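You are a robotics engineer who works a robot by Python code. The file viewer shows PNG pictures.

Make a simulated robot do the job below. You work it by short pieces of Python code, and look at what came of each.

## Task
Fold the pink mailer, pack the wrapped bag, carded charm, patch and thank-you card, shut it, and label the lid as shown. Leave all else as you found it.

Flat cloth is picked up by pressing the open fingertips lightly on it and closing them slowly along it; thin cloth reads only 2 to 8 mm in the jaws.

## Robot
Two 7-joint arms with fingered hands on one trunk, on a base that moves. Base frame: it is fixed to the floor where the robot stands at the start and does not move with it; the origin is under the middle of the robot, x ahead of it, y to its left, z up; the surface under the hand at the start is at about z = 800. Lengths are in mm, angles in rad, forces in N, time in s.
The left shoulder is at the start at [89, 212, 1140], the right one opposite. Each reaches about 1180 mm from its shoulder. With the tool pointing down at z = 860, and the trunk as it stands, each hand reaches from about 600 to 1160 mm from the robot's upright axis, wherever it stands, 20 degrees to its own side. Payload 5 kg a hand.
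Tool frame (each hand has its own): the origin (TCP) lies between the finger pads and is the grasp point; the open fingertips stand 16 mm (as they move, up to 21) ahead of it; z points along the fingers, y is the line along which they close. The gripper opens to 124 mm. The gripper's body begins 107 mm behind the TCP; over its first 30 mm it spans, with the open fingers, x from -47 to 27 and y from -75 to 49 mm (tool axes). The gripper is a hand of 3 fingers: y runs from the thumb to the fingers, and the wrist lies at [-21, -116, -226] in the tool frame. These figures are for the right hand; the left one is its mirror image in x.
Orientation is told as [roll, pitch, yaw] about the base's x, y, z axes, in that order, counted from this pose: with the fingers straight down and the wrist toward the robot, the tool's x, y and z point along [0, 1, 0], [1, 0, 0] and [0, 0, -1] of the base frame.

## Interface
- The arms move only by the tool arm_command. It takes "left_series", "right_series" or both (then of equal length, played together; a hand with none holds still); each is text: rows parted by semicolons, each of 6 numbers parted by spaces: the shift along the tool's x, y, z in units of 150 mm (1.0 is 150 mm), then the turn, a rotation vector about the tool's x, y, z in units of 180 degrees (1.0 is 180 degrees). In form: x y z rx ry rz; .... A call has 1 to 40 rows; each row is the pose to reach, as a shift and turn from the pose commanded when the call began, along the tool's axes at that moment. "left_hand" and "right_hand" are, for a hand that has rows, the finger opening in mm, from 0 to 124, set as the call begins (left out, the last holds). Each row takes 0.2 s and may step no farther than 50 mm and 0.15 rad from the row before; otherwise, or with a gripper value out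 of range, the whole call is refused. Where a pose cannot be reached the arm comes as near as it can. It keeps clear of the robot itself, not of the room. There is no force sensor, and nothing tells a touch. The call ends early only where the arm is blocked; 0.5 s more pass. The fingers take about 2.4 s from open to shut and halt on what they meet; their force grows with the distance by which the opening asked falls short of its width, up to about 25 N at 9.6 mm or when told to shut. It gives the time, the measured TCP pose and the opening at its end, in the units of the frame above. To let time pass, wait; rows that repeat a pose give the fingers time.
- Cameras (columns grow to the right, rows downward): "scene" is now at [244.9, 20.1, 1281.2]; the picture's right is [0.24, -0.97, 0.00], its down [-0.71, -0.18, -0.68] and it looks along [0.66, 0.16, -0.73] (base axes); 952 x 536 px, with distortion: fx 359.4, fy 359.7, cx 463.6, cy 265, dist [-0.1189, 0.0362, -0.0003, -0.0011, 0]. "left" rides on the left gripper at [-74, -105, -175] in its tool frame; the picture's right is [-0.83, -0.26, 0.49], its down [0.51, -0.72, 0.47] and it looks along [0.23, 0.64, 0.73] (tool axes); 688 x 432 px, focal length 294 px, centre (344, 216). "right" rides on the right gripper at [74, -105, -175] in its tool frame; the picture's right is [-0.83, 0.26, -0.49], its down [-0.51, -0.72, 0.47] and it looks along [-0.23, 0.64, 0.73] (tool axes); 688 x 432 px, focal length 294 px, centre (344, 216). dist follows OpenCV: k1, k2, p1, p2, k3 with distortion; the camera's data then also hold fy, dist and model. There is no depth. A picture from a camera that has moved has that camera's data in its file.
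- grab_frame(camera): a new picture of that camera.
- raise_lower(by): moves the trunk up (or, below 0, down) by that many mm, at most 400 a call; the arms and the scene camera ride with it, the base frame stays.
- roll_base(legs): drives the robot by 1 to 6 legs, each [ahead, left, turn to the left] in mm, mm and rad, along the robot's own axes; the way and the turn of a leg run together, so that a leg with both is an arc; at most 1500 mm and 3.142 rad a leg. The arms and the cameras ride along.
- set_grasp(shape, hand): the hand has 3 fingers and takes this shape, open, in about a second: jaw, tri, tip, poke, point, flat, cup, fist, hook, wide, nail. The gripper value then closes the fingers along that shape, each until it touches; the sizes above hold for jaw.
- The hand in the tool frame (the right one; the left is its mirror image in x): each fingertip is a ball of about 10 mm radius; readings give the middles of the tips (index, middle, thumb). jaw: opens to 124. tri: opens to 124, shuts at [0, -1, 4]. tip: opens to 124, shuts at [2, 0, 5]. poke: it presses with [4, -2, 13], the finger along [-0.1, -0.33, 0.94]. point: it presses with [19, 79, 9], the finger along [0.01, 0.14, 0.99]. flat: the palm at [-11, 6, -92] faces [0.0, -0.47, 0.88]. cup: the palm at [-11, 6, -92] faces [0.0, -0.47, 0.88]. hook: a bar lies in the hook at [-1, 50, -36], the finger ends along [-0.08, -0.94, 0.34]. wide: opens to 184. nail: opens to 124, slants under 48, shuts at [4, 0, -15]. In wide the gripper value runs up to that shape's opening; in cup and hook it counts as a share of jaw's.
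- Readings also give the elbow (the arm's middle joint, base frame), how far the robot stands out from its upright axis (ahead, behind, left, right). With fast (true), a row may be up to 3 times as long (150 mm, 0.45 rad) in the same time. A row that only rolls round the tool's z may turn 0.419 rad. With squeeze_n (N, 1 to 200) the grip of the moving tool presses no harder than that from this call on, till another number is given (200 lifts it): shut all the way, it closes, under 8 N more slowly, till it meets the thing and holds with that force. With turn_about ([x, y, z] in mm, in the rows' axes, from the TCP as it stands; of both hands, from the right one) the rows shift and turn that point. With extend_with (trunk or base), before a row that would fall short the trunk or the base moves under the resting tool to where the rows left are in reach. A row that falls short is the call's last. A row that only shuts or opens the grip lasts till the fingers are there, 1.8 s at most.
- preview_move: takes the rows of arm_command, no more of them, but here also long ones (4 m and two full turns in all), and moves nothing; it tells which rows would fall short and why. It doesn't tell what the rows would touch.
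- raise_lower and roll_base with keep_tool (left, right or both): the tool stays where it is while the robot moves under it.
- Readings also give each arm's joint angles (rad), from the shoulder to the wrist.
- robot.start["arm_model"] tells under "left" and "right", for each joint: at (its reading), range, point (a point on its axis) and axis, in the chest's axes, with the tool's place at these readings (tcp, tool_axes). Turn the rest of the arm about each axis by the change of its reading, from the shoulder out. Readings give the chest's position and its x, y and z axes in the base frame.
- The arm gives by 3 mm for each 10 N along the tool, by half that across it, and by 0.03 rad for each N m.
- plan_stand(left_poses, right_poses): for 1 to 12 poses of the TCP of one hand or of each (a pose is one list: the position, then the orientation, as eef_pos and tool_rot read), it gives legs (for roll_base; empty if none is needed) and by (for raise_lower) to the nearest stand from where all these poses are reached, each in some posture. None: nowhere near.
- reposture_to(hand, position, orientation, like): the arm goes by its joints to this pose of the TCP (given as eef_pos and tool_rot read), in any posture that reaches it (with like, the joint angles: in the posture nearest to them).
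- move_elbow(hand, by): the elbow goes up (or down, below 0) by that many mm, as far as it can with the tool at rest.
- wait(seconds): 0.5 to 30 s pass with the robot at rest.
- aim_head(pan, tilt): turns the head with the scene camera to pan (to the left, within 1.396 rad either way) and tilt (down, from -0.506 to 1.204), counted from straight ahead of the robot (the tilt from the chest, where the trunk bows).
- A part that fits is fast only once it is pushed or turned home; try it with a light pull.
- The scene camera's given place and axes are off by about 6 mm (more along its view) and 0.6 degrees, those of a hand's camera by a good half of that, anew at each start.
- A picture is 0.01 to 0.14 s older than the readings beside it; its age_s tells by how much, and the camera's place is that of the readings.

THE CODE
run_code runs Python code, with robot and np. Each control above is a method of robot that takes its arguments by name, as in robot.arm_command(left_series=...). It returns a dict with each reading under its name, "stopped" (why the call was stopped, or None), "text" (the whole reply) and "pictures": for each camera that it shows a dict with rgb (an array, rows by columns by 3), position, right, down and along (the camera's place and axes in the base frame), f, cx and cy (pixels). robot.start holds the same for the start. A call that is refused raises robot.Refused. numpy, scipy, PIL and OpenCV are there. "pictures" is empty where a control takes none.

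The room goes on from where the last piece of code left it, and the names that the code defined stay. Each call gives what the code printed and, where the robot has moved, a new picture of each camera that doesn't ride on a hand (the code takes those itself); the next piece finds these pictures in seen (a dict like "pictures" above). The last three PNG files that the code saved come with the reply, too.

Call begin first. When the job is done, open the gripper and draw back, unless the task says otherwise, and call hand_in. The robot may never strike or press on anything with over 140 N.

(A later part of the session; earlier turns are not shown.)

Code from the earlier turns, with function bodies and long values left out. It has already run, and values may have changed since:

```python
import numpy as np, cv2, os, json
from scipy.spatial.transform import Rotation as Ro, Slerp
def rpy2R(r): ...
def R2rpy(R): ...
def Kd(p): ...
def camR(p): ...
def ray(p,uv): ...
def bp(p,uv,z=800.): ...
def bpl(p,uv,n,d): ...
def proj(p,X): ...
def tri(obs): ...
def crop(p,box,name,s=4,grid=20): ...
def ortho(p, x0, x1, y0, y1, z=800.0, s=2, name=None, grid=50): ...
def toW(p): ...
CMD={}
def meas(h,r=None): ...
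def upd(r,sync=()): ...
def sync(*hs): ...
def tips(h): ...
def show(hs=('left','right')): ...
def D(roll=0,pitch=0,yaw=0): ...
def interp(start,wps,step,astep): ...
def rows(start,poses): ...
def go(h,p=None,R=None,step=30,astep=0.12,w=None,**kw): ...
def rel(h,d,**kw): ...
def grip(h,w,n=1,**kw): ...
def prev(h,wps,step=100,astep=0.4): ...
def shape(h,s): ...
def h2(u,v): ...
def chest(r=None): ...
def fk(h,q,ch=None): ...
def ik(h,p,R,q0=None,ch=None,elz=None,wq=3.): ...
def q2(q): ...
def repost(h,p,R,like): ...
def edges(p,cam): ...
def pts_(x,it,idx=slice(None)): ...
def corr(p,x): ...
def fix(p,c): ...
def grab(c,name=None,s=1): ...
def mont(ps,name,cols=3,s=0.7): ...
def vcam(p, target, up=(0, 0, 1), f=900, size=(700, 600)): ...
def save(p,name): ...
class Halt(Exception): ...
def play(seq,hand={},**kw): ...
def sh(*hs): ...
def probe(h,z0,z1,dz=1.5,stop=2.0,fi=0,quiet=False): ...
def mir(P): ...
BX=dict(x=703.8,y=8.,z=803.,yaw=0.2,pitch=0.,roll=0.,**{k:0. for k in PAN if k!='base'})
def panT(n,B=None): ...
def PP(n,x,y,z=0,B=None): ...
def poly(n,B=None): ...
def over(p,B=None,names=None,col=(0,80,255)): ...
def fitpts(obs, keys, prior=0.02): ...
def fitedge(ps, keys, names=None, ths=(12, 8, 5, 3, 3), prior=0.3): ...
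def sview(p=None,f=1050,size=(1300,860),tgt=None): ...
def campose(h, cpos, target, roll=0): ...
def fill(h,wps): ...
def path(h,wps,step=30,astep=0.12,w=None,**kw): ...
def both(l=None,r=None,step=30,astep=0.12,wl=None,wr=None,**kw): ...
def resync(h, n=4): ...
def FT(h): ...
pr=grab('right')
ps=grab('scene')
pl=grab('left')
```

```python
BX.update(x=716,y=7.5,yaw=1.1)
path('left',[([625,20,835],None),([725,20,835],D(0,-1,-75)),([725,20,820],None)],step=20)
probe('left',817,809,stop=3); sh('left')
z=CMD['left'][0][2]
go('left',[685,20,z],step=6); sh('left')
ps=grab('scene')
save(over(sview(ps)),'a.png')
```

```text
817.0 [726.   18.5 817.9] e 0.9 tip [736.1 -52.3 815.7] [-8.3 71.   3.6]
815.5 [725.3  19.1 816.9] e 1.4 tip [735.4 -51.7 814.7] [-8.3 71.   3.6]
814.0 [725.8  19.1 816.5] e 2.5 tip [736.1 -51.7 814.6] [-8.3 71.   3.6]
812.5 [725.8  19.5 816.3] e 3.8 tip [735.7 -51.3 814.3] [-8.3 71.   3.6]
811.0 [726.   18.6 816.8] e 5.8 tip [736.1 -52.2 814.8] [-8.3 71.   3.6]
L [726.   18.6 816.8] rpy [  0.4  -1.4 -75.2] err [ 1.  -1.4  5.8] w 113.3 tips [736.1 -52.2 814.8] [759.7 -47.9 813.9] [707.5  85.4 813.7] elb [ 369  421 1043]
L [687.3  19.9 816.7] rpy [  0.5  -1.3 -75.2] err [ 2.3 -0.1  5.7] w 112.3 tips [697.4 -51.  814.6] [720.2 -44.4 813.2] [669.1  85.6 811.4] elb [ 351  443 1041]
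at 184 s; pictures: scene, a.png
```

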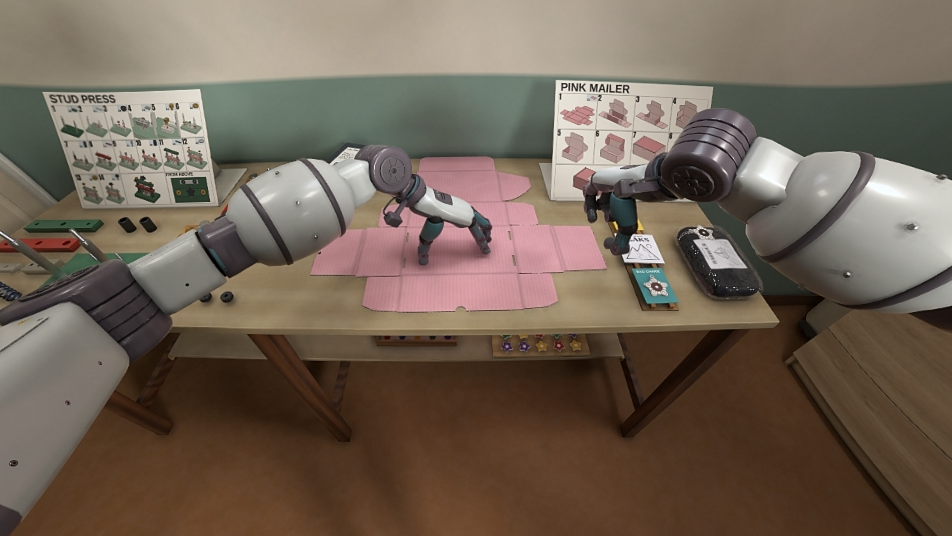

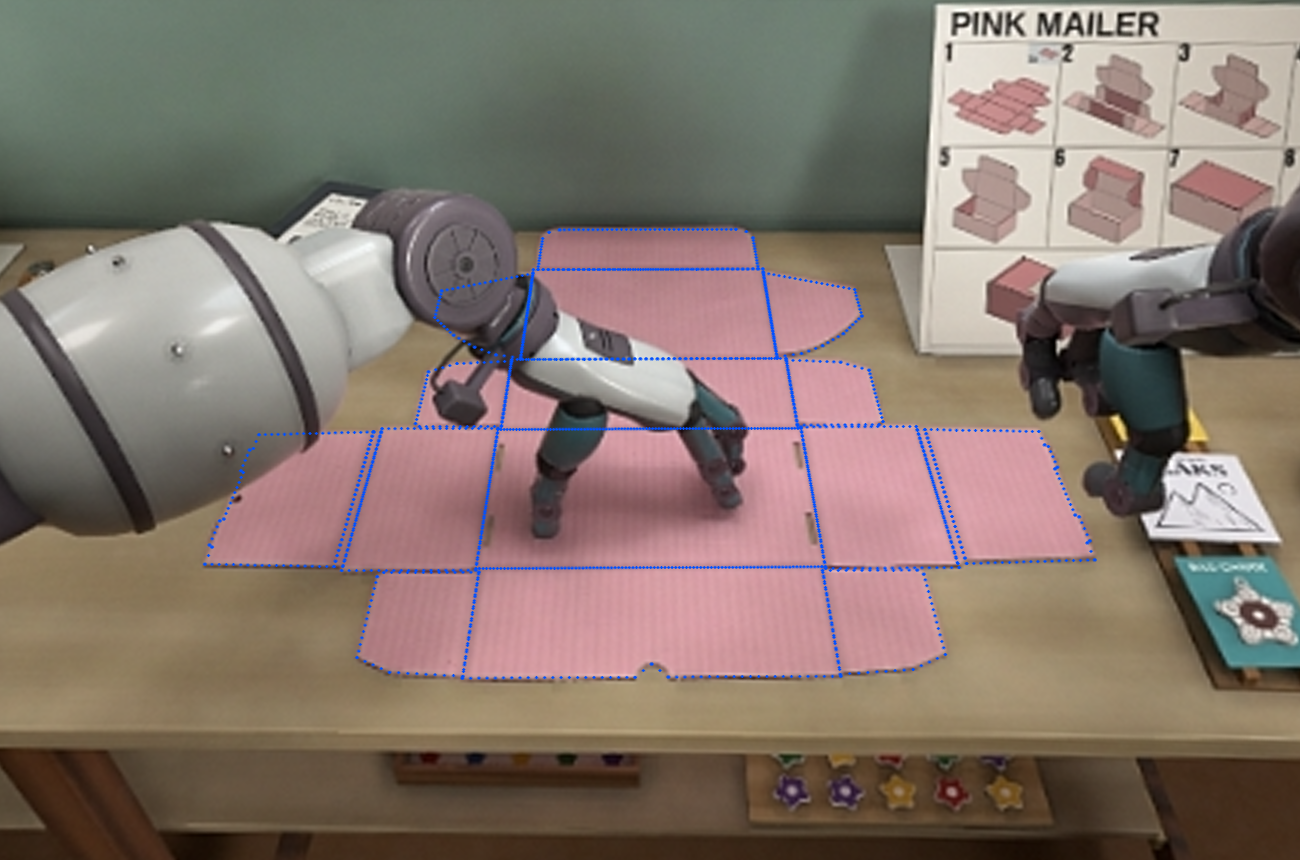

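```python
path('left',[([685,20,850],None),([725,10,850],D(0,-1,-80))],step=20)
shape('left','wide');grip('left',184,3);print(FT('left'))
t=tips('left');print(t)
dz=t[:,2].min()-CMD['left'][0][2]
z0=812-dz
go('left',[725,10,z0+8],step=10)
probe('left',z0+4,z0-8,stop=2.5); sh('left')
z=CMD['left'][0][2]
go('left',[685,10,z],step=6); sh('left')
ps=grab('scene')
save(over(sview(ps)),'a.png')
```

```text
[[  -7.2  100.9  -18.8]
 [  15.9  102.1  -19.5]
 [   0.3 -102.9  -19.1]]
[[734.3 -92.1 870.1]
 [757.3 -89.4 870.9]
 [707.5 110.  866.1]]
799.9 [725.5   8.9 798.9] e -1.0 tip [735.3 -91.4 819.8] [ -7.2 100.9 -18.8]
798.4 [726.6  10.6 798.5] e 0.1 tip [736.3 -89.7 819.4] [ -7.2 100.9 -18.8]
796.9 [725.7   8.7 796.7] e -0.2 tip [735.6 -91.5 817.6] [ -7.2 100.9 -18.8]
795.4 [725.4   9.2 795.2] e -0.2 tip [735.3 -91.2 815.8] [ -7.2 100.9 -18.8]
793.9 [726.4   8.9 793.8] e -0.1 tip [736.5 -91.4 814.1] [ -7.2 100.9 -18.8]
792.4 [725.2   8.4 792.5] e 0.1 tip [735.1 -92.  812.7] [ -7.2 100.9 -18.8]
790.9 [724.5  10.2 793.8] e 2.9 tip [734.5 -90.3 813.8] [ -7.2 100.9 -18.8]
L [724.5  10.2 793.8] rpy [  0.1  -0.7 -80.2] err [-0.5  0.2  2.9] w 183.9 tips [734.5 -90.3 813.8] [757.6 -87.3 812.4] [708.2 112.8 812.7] elb [ 373  400 1034]
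L [688.4   8.9 793.6] rpy [  0.2  -0.8 -80.4] err [ 3.4 -1.1  2.7] w 184.0 tips [698.  -91.5 813.8] [721.1 -88.7 812.4] [670.6 110.5 812.2] elb [ 360  426 1033]
at 197 s; pictures: scene, a.png
```

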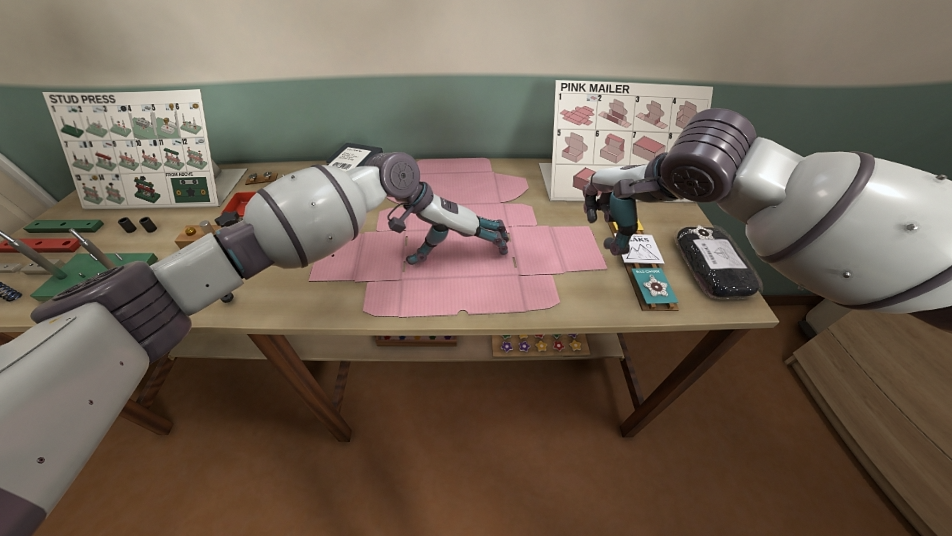

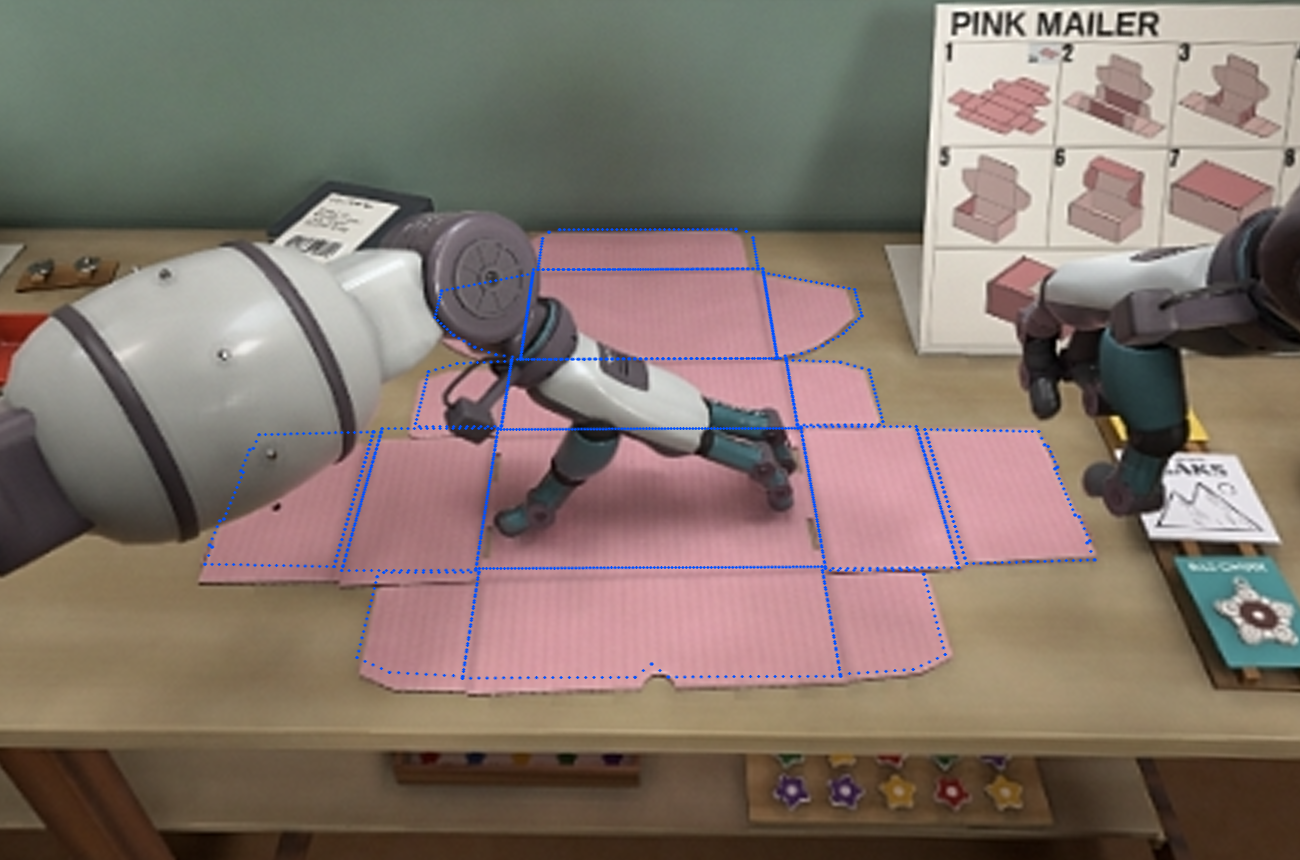

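```python
path('left',[([685,10,850],None),([740,280,880],D(0,6,0))],step=35)
shape('left','nail');grip('left',46,3);grip('right',46,2)
BX.update(x=707,yaw=2.5)
ps=grab('scene');fitedge([ps],['x','y','yaw'],ths=(12,8,5,3))
def tipgo(h,fi,P,R): return (np.array(P,float)-R@FT(h)[fi],R)
a=PP('IL',73,275);b=PP('IR',73,-270);print(a,b)
Rl=D(0,7,0)
both([tipgo('left',0,[a[0]+20,a[1],850],Rl)],[tipgo('right',0,[b[0]+20,b[1],850],Rl)])
resync('left',3);resync('right',3)
both([tipgo('left',0,[a[0]+20,a[1],816],Rl)],[tipgo('right',0,[b[0]+20,b[1],816],Rl)],step=12);sh()
for h in ('left','right'):
    z=CMD[h][0][2];probe(h,z-1.5,z-12,stop=1.3)
```

```text
{'x': 708.9, 'y': 7.7, 'yaw': 2.9} n 439 med 0.88
[768. 286. 802.] [ 795.3 -258.3  802. ]
L [752.7 288.4 807. ] rpy [-0.1  7.1  0.1] err [-1.  -0.5  0.6] w 45.3 tips [787.  285.5 816.5] [756.  301.  864.2] [720.4 286.1 827.5] elb [ 289  543 1072]
R [ 782.7 -260.9  804.7] rpy [ 0.1  7.1 -0.2] err [1.3 0.4 0.5] w 47.6 tips [ 816.6 -258.1  816.4] [ 785.7 -274.   861.7] [ 750.5 -258.6  824.6] elb [ 310 -501 1040]
804.9 [751.4 288.3 805.2] e 0.3 tip [785.7 285.4 814.7] [ -3.   32.9 -13.7]
803.4 [753.3 287.3 803.5] e 0.1 tip [787.6 284.4 813. ] [ -3.   32.9 -13.7]
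801.9 [753.5 287.  802.1] e 0.2 tip [787.8 284.1 811.6] [ -3.   32.9 -13.7]
800.4 [752.4 288.8 801. ] e 0.6 tip [786.7 285.9 810.5] [ -3.   32.9 -13.7]
798.9 [753.  288.7 799.6] e 0.7 tip [786.8 285.5 809.9] [ -3.3  32.3 -14.4]
797.4 [753.2 288.1 799.1] e 1.7 tip [787.  284.9 809.5] [ -3.3  32.3 -14.4]
802.7 [ 781.9 -260.4  804.4] e 1.7 tip [ 815.8 -257.6  816.1] [  3.   32.2 -15.8]
801.2 [ 781.3 -261.6  803.1] e 1.9 tip [ 815.3 -258.8  814.8] [  3.   32.2 -15.8]
799.7 [ 781.7 -259.6  800.6] e 0.9 tip [ 815.6 -256.8  812.3] [  3.   32.2 -15.8]
798.2 [ 781.3 -261.5  798. ] e -0.2 tip [ 815.1 -258.6  809.8] [  3.   32.2 -15.8]
796.7 [ 781.5 -261.6  797.8] e 1.1 tip [ 816.1 -258.7  808. ] [  3.   33.2 -14.2]
795.2 [ 781.  -261.5  797.6] e 2.4 tip [ 815.9 -258.8  808.4] [  3.   33.4 -14.8]
793.7 [ 781.6 -260.   798.5] e 4.8 tip [ 816.5 -257.3  809.3] [  3.   33.4 -14.8]
at 218 s; pictures: scene
```

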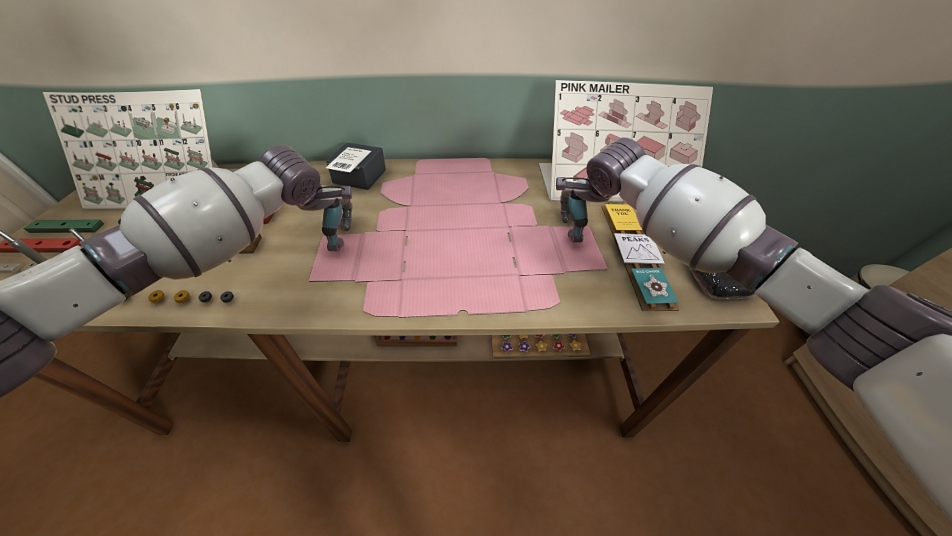

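```python
both([([753.7,288.9,798.5],None),([675,288.9,798.5],None)],[([781.4,-261.4,796.8],None),([675,-261.4,796.8],None)],step=6); sh()
BX.update(x=628,yaw=0)
ps=grab('scene');fitedge([ps],['x','y','yaw'],ths=(12,8,5,3))
save(over(sview(ps)),'a.png')
```

```text
L [675.3 287.8 800.6] rpy [-0.   7.2  0.2] err [ 0.3 -1.1  2.1] w 46.0 tips [709.9 285.1 811.3] [678.7 300.2 857.8] [643.  285.4 821.1] elb [ 240  582 1077]
R [ 676.6 -260.4  799. ] rpy [ 0.1  6.9 -0.2] err [1.6 1.  2.2] w 45.7 tips [ 711.6 -257.6  809.7] [ 679.4 -273.5  856.1] [ 644.4 -258.1  818.8] elb [ 248 -562 1041]
{'x': 632.2, 'y': 10.6, 'yaw': -0.0} n 421 med 0.91
at 223 s; pictures: scene, a.png
```

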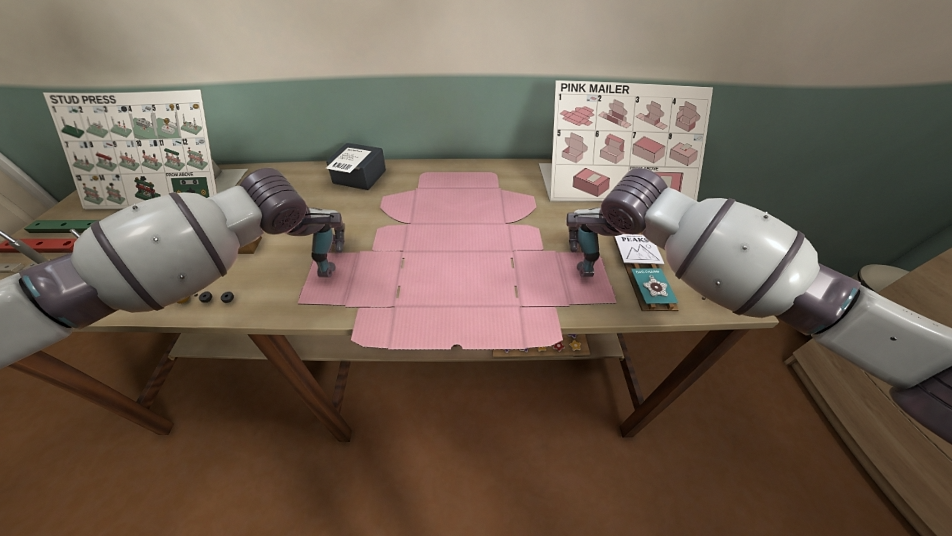

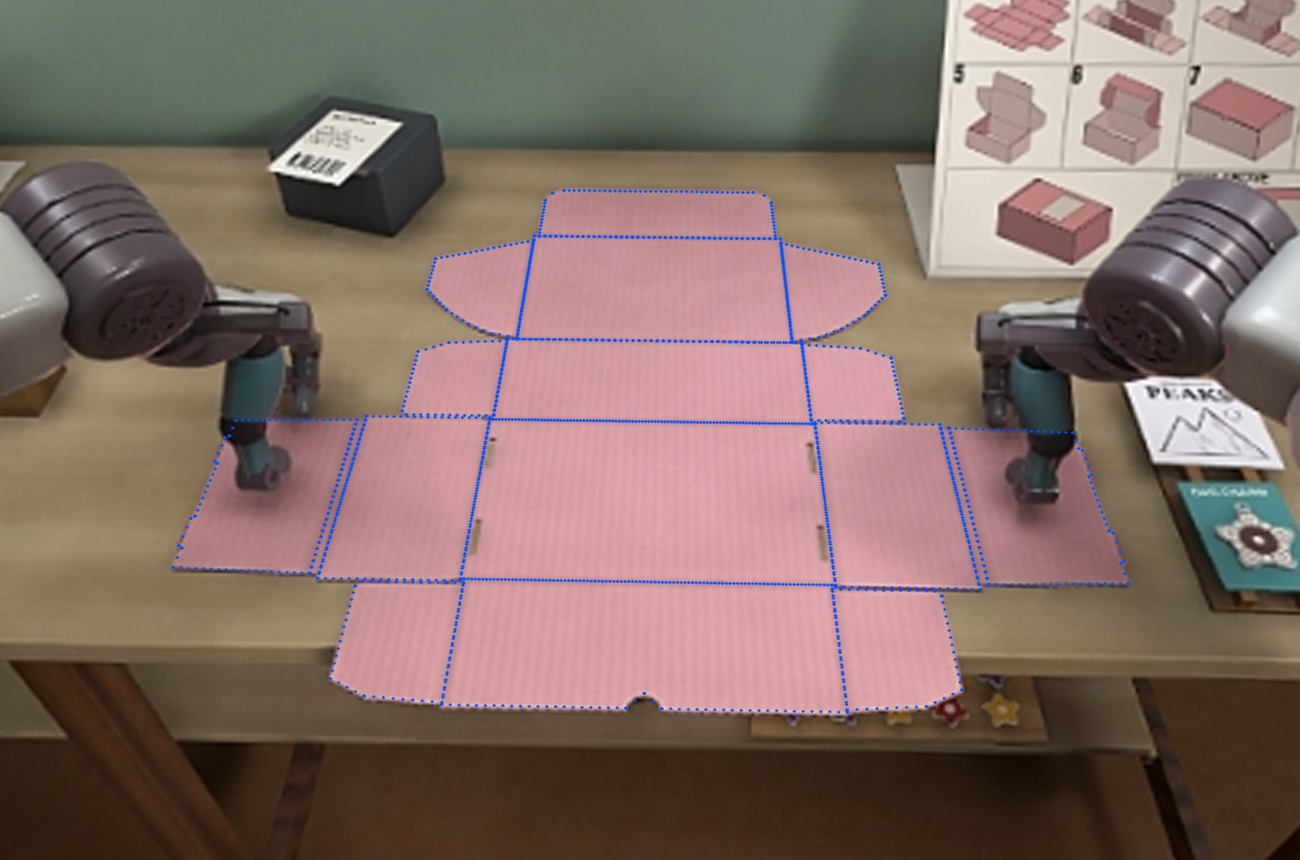

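```python
both([([680,289,880],None)],[([680,-261,880],None)],step=25)
shape('left','poke')
Rr=D(0,-35,20)
def sidept(n,a,b,off=11,**ang):   # fingertip centre against the outer face of a panel
    return PP(n,a,b,-1.5-off,dict(BX,**ang))
P0=np.array([435,-55,782.])
print(prev('right',[tipgo('right',2,[435,-55,880],Rr),tipgo('right',2,P0,Rr)]))
both([([680,80,880],D(0,-20,-80)),([680,80,825],None)],[tipgo('right',2,[435,-55,900],Rr),tipgo('right',2,[435,-55,850],Rr)],step=30)
go('left',[680,80,811],step=6)
path('right',[tipgo('right',2,[432,-55,783],Rr),tipgo('right',2,[474,-55,783],Rr)],step=15); sh()
ps=grab('scene');pr=grab('right')
mont([vcam(ps,[560,0,830],f=800),vcam(pr,[500,-40,810],up=(1,0,0),f=500)],'a.png',2,1)
```

```text
every row is in reach
right fingertips at the last pose, as now bent (base frame): [[474.0, 116.0, 821.0], [441.0, 70.0, 835.0], [431.0, 81.0, 784.0]]
L [679.3  77.1 815.8] rpy [  0.2 -20.2 -79.9] err [-0.7 -2.9  4.8] w 0.3 tips [676.   72.8 813.1] [687.5 102.7 868.4] [667.6  96.2 860.5] elb [ 290  496 1005]
R [510.  -43.4 790.9] rpy [  0.1 -34.4  19.9] err [0.2 0.9 1.1] w 46.0 tips [527.  -34.1 822. ] [481.1 -67.8 835.7] [474.1 -54.1 784.5] elb [ 138 -548  935]
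at 232 s; pictures: scene, a.png
```

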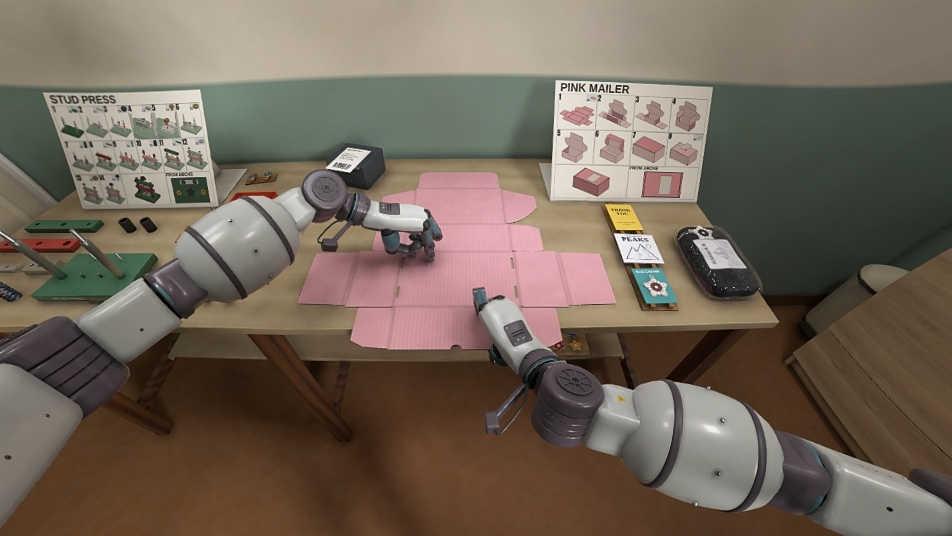

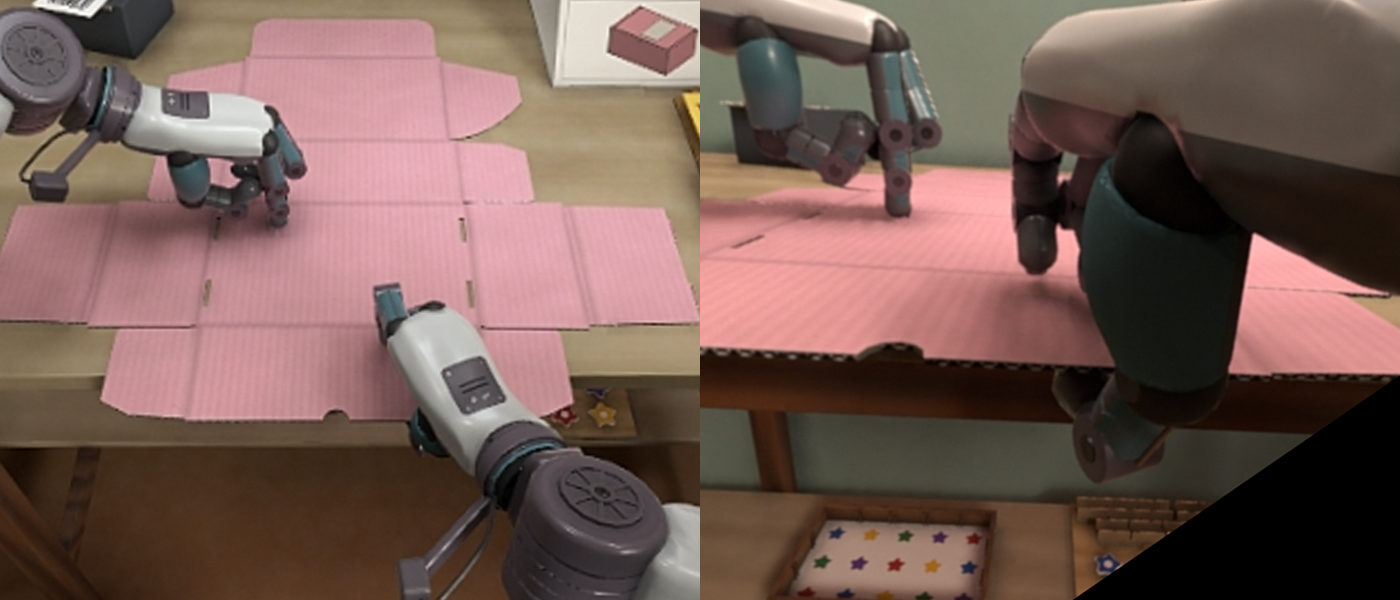

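```python
def arcF(a0,a1,r=80,y=-65,R=Rr):
    return [tipgo('right',2,sidept('F',-77.5-r,y,F=a),R) for a in np.linspace(a0,a1,int(abs(a1-a0)/6)+2)]
path('right',arcF(0,45),step=12); sh()
ps=grab('scene');pr=grab('right');pl=grab('left')
BX['F']=45;fitedge([ps,pl,pr],['x','y','yaw','F'])
v1=over(vcam(ps,[560,0,830],f=800))
path('right',arcF(45,10),step=12); upd(robot.wait(seconds=1))
ps=grab('scene');pr=grab('right');pl=grab('left')
mont([v1,vcam(ps,[560,0,830],f=800),vcam(pr,[500,0,820],f=500),pl],'a.png',2,1)
```

```text
L [679.2  76.7 821.1] rpy [  0.2 -20.6 -79.9] err [-0.8 -3.3 10.1] w 0.3 tips [675.6  73.1 817.7] [687.2 102.6 873.5] [667.3  96.  865.6] elb [ 290  496 1009]
R [523.8 -43.5 857.1] rpy [ -0.1 -34.7  19.9] err [-1.2  0.2  0.6] w 46.7 tips [540.7 -34.1 888.3] [494.6 -67.8 901.7] [487.7 -53.2 851.9] elb [ 169 -553  958]
{'x': 634.9, 'y': 11.8, 'yaw': -0.5, 'F': 41.5} n 684 med 1.03
at 237 s; pictures: scene, a.png
```

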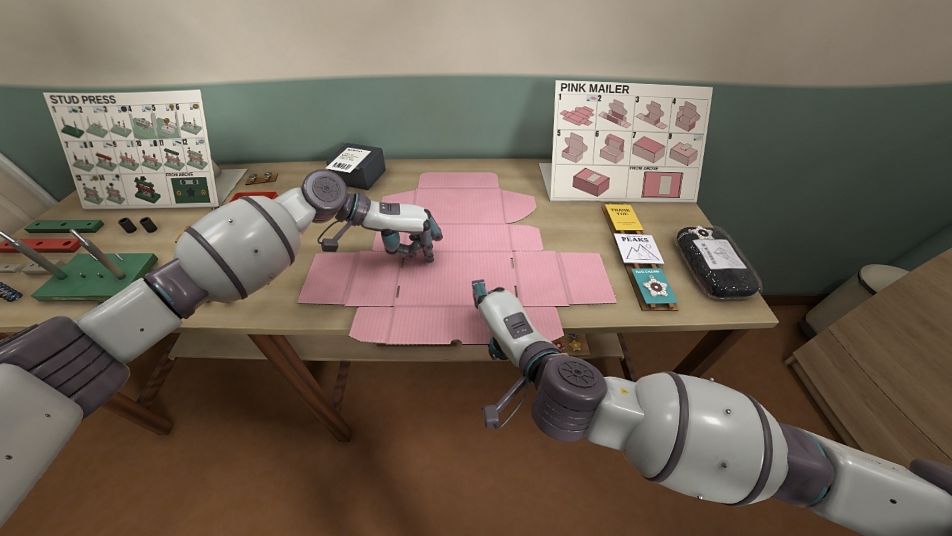

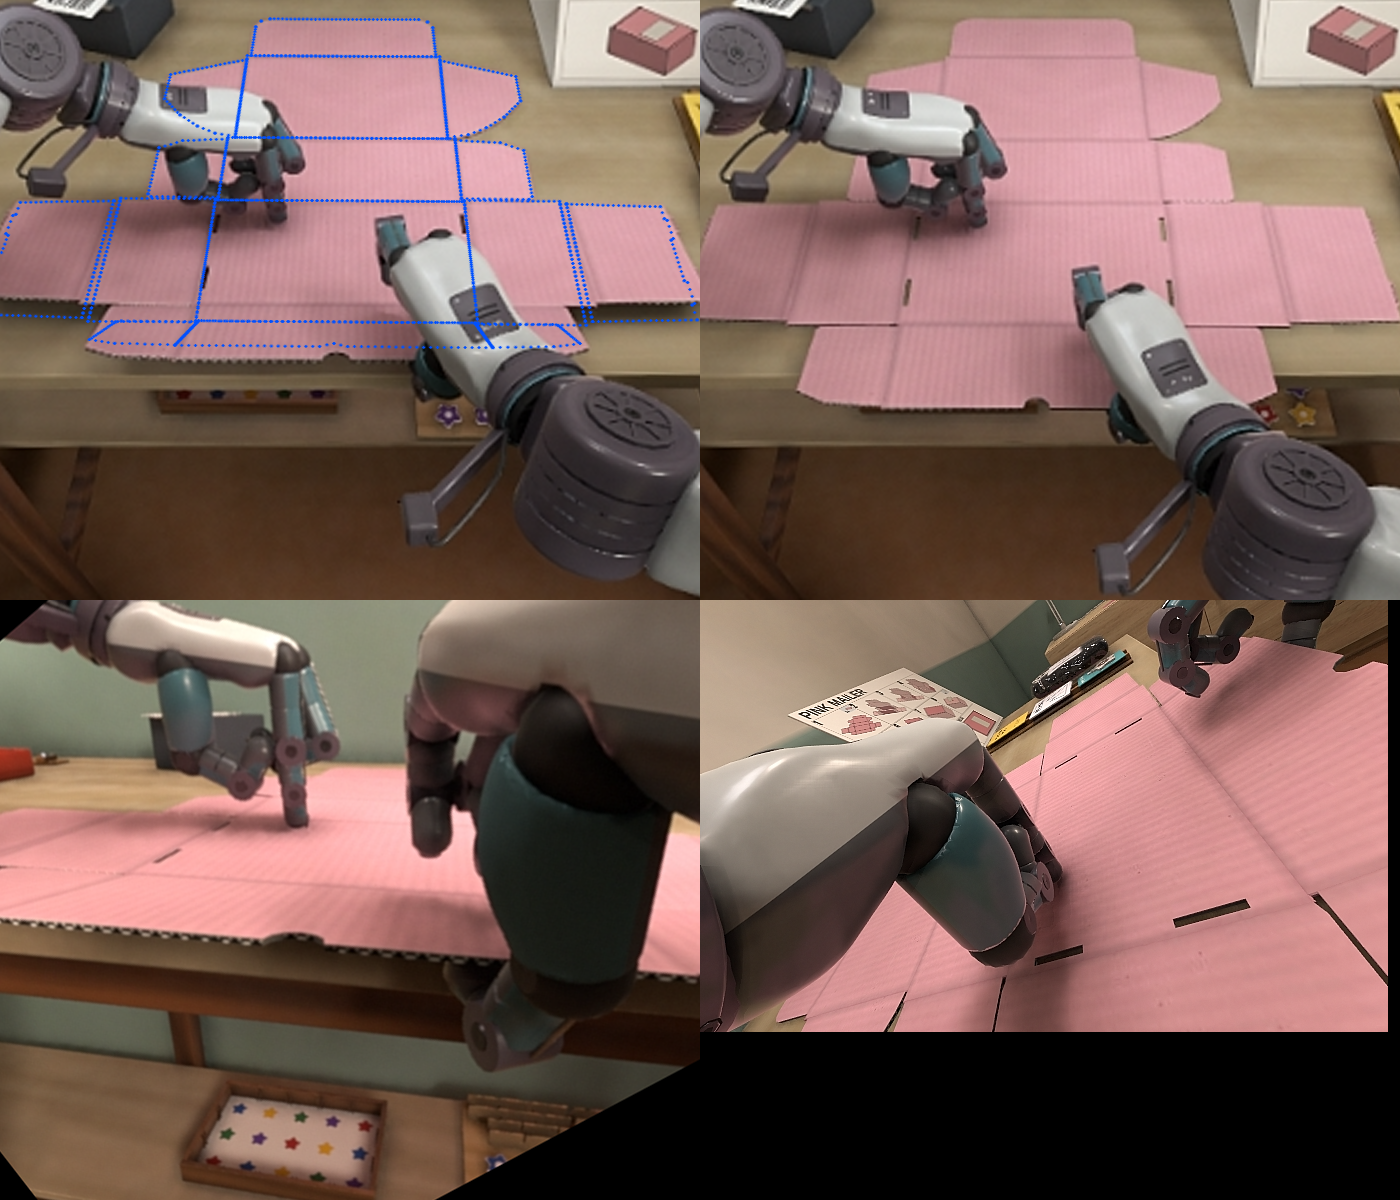

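```python
def RX(a): return Ro.from_euler('x',a,degrees=True).as_matrix()
def RY(a): return Ro.from_euler('y',a,degrees=True).as_matrix()
def RZ(a): return Ro.from_euler('z',a,degrees=True).as_matrix()
path('right',arcF(10,-3),step=12)
Rl=RY(22)@D(0,-20,-80)
go('left',[680,80,840])
path('left',[tipgo('left',0,[600,70,840],Rl),tipgo('left',0,[600,70,820],Rl)],step=20)
path('left',[tipgo('left',0,[600,70,806],Rl)],step=5); sh()
BX['F']=0
ps=grab('scene');pr=grab('right');pl=grab('left');fitedge([ps,pl,pr],['x','y','yaw','F'])
for a0,a1 in [(0,20),(20,40),(40,60)]:
    path('right',arcF(a0,a1),step=12); sh()
ps=grab('scene');pr=grab('right');pl=grab('left')
BX['F']=60;fitedge([ps,pl,pr],['x','y','yaw','F'])
mont([over(vcam(ps,[560,0,830],f=800)),vcam(pr,[540,0,840],f=500)],'a.png',2,1)
```

```text
L [604.9  73.2 814.6] rpy [-22.5 -15.  -73.2] err [-0.5 -0.1  7. ] w 0.3 tips [599.5  69.9 813. ] [632.4  98.6 860.2] [612.1  92.7 861.5] elb [ 292  502 1011]
R [513.9 -40.3 793.7] rpy [  0.  -34.5  19.9] err [0.2 1.9 1.7] w 45.7 tips [530.9 -31.  824.8] [484.8 -64.6 838.4] [478.4 -50.5 787. ] elb [ 143 -543  932]
{'x': 634.4, 'y': 12.1, 'yaw': 0.3, 'F': 1.6} n 977 med 1.11
L [604.4  73.1 814.9] rpy [-22.6 -15.1 -73.3] err [-1.  -0.1  7.3] w 0.3 tips [599.9  70.  812.6] [632.   98.6 860.4] [611.7  92.8 861.7] elb [ 292  502 1011]
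R [514.2 -42.3 822.8] rpy [ -0.  -34.7  19.9] err [ 1.   1.1 -1.8] w 47.6 tips [531.1 -33.  854. ] [485.1 -66.7 867.4] [477.6 -52.1 815.9] elb [ 153 -552  942]
L [604.5  71.2 815.6] rpy [-22.6 -15.2 -73.3] err [-0.9 -2.1  8. ] w 0.3 tips [600.   68.1 813.3] [632.1  96.8 861.1] [611.7  90.9 862.4] elb [ 292  502 1011]
R [522.9 -42.7 850.5] rpy [ -0.  -34.7  19.9] err [-1.6  1.1 -0.5] w 45.3 tips [539.8 -33.4 881.7] [493.7 -67.1 895.1] [487.1 -52.4 844.4] elb [ 168 -554  955]
L [604.8  70.9 815.2] rpy [-22.5 -15.2 -73.3] err [-0.6 -2.4  7.6] w 0.3 tips [600.4  67.8 813.8] [632.2  96.5 860.7] [611.9  90.7 862. ] elb [ 293  503 1009]
R [540.4 -41.1 871.7] rpy [ -0.  -34.7  19.8] err [-1.7  2.7  0.4] w 45.9 tips [557.3 -31.8 902.9] [511.2 -65.5 916.3] [504.7 -50.7 865.6] elb [ 180 -550  960]
{'x': 633.5, 'y': 10.6, 'yaw': 0.5, 'F': 59.2} n 832 med 1.04
at 246 s; pictures: scene, a.png
```

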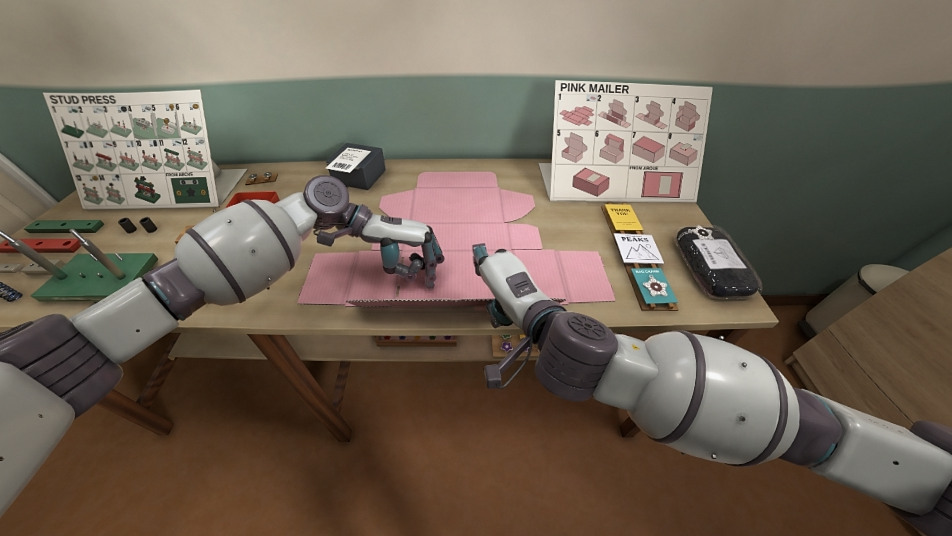

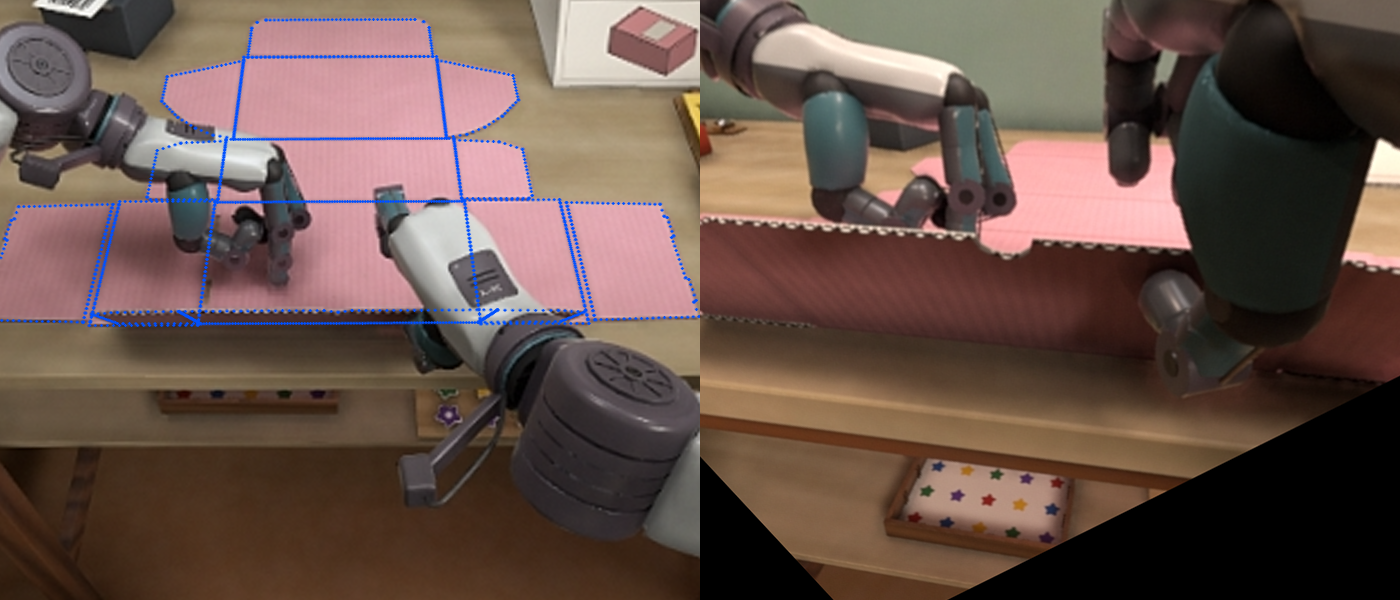

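```python
def look(keys,ths=(12,8,5,3,3),cams=('scene','left','right'),names=None,**init):
    global ps,pl,pr
    BX.update(init)
    ps=grab('scene');pr=grab('right');pl=grab('left')
    if keys: fitedge([{'scene':ps,'left':pl,'right':pr}[c] for c in cams],keys,ths=ths,names=names)
path('right',arcF(60,78),step=12); look(['x','y','yaw','F'],F=78)
path('right',arcF(78,95),step=12); look(['x','y','yaw','F'],F=95); sh()
v1=over(vcam(ps,[560,0,830],f=800))
path('right',arcF(95,30),step=12); upd(robot.wait(seconds=1)); look(None)
mont([v1,vcam(ps,[560,0,830],f=800),vcam(pr,[540,0,840],f=500),pl],'a.png',2,1)
```

```text
{'x': 637.7, 'y': 14.4, 'yaw': 2.0, 'F': 74.7} n 706 med 0.92
{'x': 641.6, 'y': 16.6, 'yaw': 2.9, 'F': 94.4} n 806 med 1.14
L [605.6  71.7 813.4] rpy [-22.3 -14.8 -73.3] err [ 0.2 -1.6  5.8] w 0.3 tips [596.6  80.4 814.3] [633.1  97.  859.1] [612.7  91.1 860.3] elb [ 293  503 1009]
R [593.5 -41.1 889.4] rpy [ -0.1 -34.5  20. ] err [0.4 2.1 1.5] w 45.4 tips [610.5 -31.7 920.5] [564.5 -65.5 934.1] [557.6 -51.3 883.4] elb [ 214 -543  972]
at 254 s; pictures: scene, a.png
```

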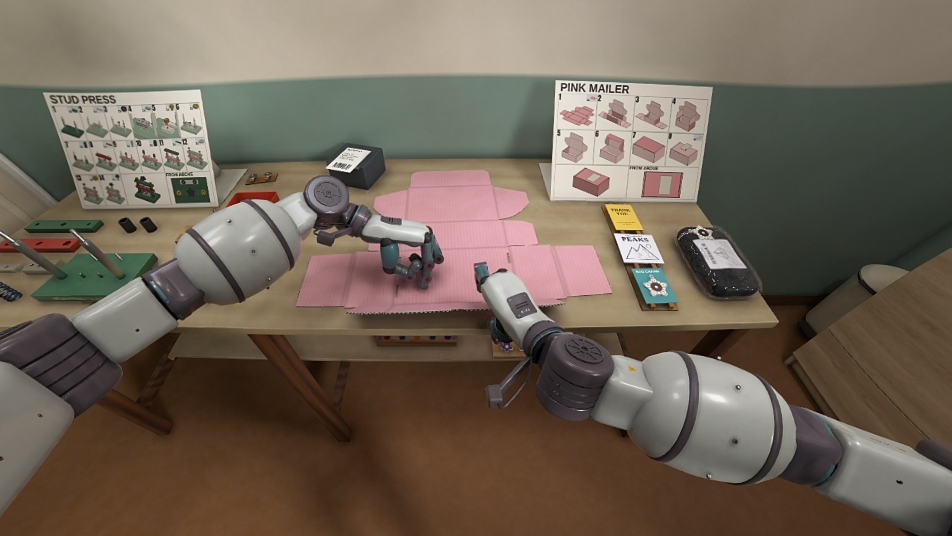

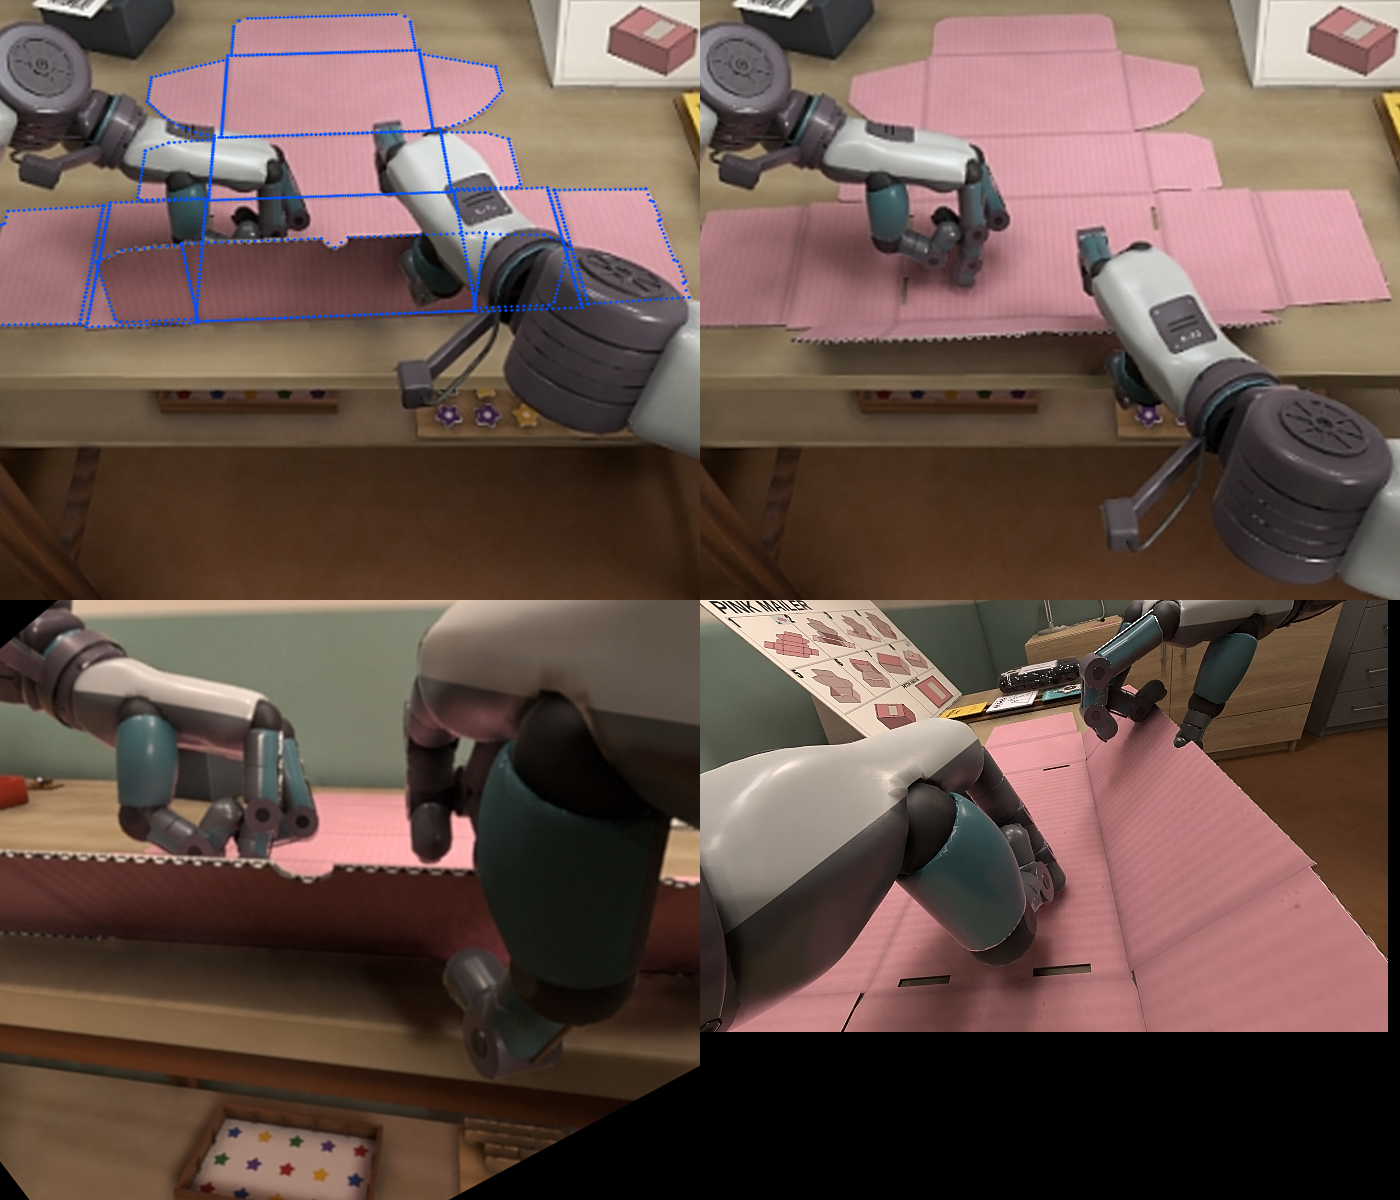

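```python
look(['x','y','yaw','F'],F=47)
path('right',[(CMD['right'][0]+[-15,0,20],None),(CMD['right'][0]+[-50,-20,40],None)],step=10); upd(robot.wait(seconds=1))
look(['x','y','yaw','F'],ths=(20,12,8,5,3)); sh()
mont([over(vcam(ps,[560,0,830],f=800)),over(pl)],'a.png',2,1)
```

```text
{'x': 639.3, 'y': 14.5, 'yaw': 2.9, 'F': 45.6} n 787 med 1.15
{'x': 638.6, 'y': 14.8, 'yaw': 2.9, 'F': 52.1} n 1006 med 1.1
L [604.9  73.  814.7] rpy [-22.3 -14.8 -73.3] err [-0.5 -0.3  7.1] w 0.3 tips [596.8  79.9 816. ] [632.3  98.2 860.4] [612.   92.4 861.6] elb [ 290  505 1010]
R [478.1 -63.6 880.3] rpy [  0.1 -34.5  19.9] err [0.1 2.4 2.8] w 46.5 tips [495.1 -54.3 911.4] [448.4 -88.8 924. ] [441.6 -74.1 874.5] elb [ 140 -580  976]
at 257 s; pictures: scene, a.png
```

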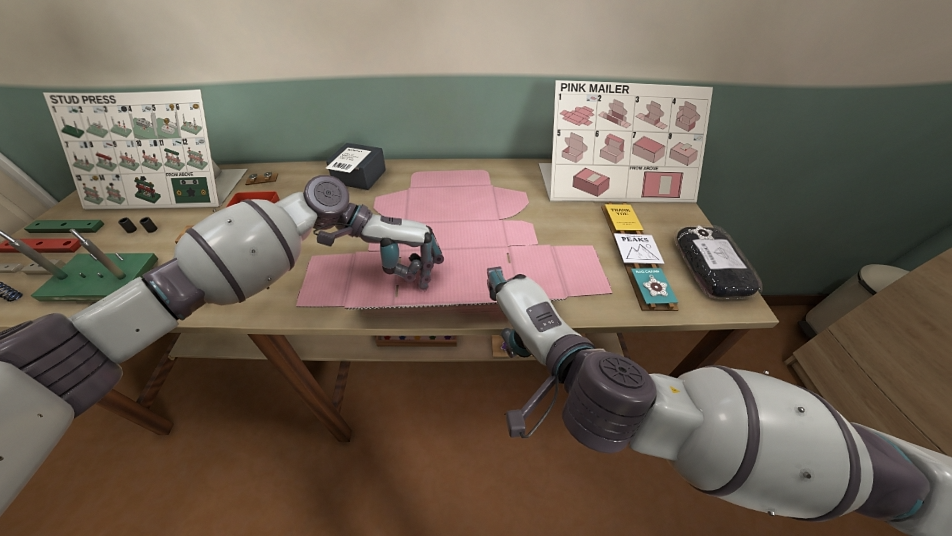

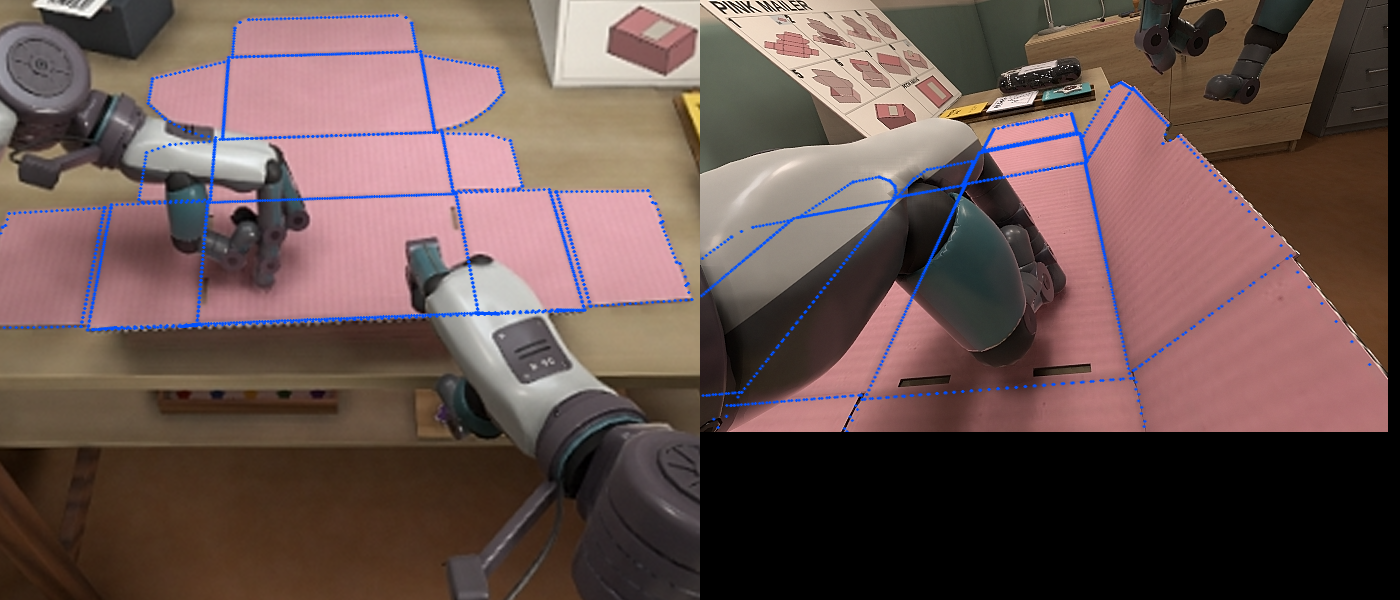

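```python
both([(CMD['left'][0]+[15,0,50],None),([640,230,930],D(0,-5,-40)),([670,285,880],D(0,7,0))],[([500,-120,950],None),([660,-262,900],D(0,7,0))],step=35)
shape('left','nail');grip('left',46,3)
look(['x','y','yaw','F'])
def pull(xt,ya=275,yb=-270,zl=798.5,zr=796.8):
    a=PP('IL',73,ya);b=PP('IR',73,yb);Rl=D(0,7,0)
    both([tipgo('left',0,[a[0]+20,a[1],850],Rl)],[tipgo('right',0,[b[0]+20,b[1],850],Rl)])
    resync('left',3);resync('right',3)
    pl_=tipgo('left',0,[a[0]+20,a[1],816],Rl)[0];pr_=tipgo('right',0,[b[0]+20,b[1],816],Rl)[0]
    both([(pl_,Rl),([pl_[0],pl_[1],zl],Rl)],[(pr_,Rl),([pr_[0],pr_[1],zr],Rl)],step=10);sh()
    both([([xt+43,pl_[1],zl],Rl)],[([xt+43,pr_[1],zr],Rl)],step=6);sh()
pull(546)
look(['x','y','yaw','F'],x=546,yaw=0)
save(over(sview(ps)),'a.png')
```

```text
{'x': 639.8, 'y': 15.7, 'yaw': 2.7, 'F': 51.0} n 817 med 0.62
L [686.4 299.9 799.3] rpy [0.2 7.1 0.2] err [0.1 2.8 0.8] w 45.9 tips [719.8 296.8 810.6] [689.1 311.3 856.7] [654.6 296.1 820.7] elb [ 247  581 1084]
R [ 708.5 -254.8  798.9] rpy [ 0.1  7.2 -0.3] err [-2.1 -1.3  2.1] w 46.7 tips [ 742.7 -252.   810.5] [ 710.3 -268.5  855.8] [ 676.4 -252.2  819.8] elb [ 269 -544 1048]
L [589.3 299.4 799.3] rpy [0.2 6.9 0.2] err [0.3 2.3 0.8] w 45.7 tips [622.6 296.2 810.6] [591.8 310.8 856.8] [557.5 295.6 820.6] elb [ 186  622 1096]
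R [ 589.9 -254.3  799.3] rpy [ 0.2  6.6 -0.3] err [ 0.9 -0.8  2.5] w 45.8 tips [ 624.1 -251.3  809.7] [ 591.  -268.   856.2] [ 557.5 -251.6  819.9] elb [ 200 -601 1062]
{'x': 546.1, 'y': 18.3, 'yaw': -0.2, 'F': 52.2} n 586 med 0.58
at 274 s; pictures: scene, a.png
```

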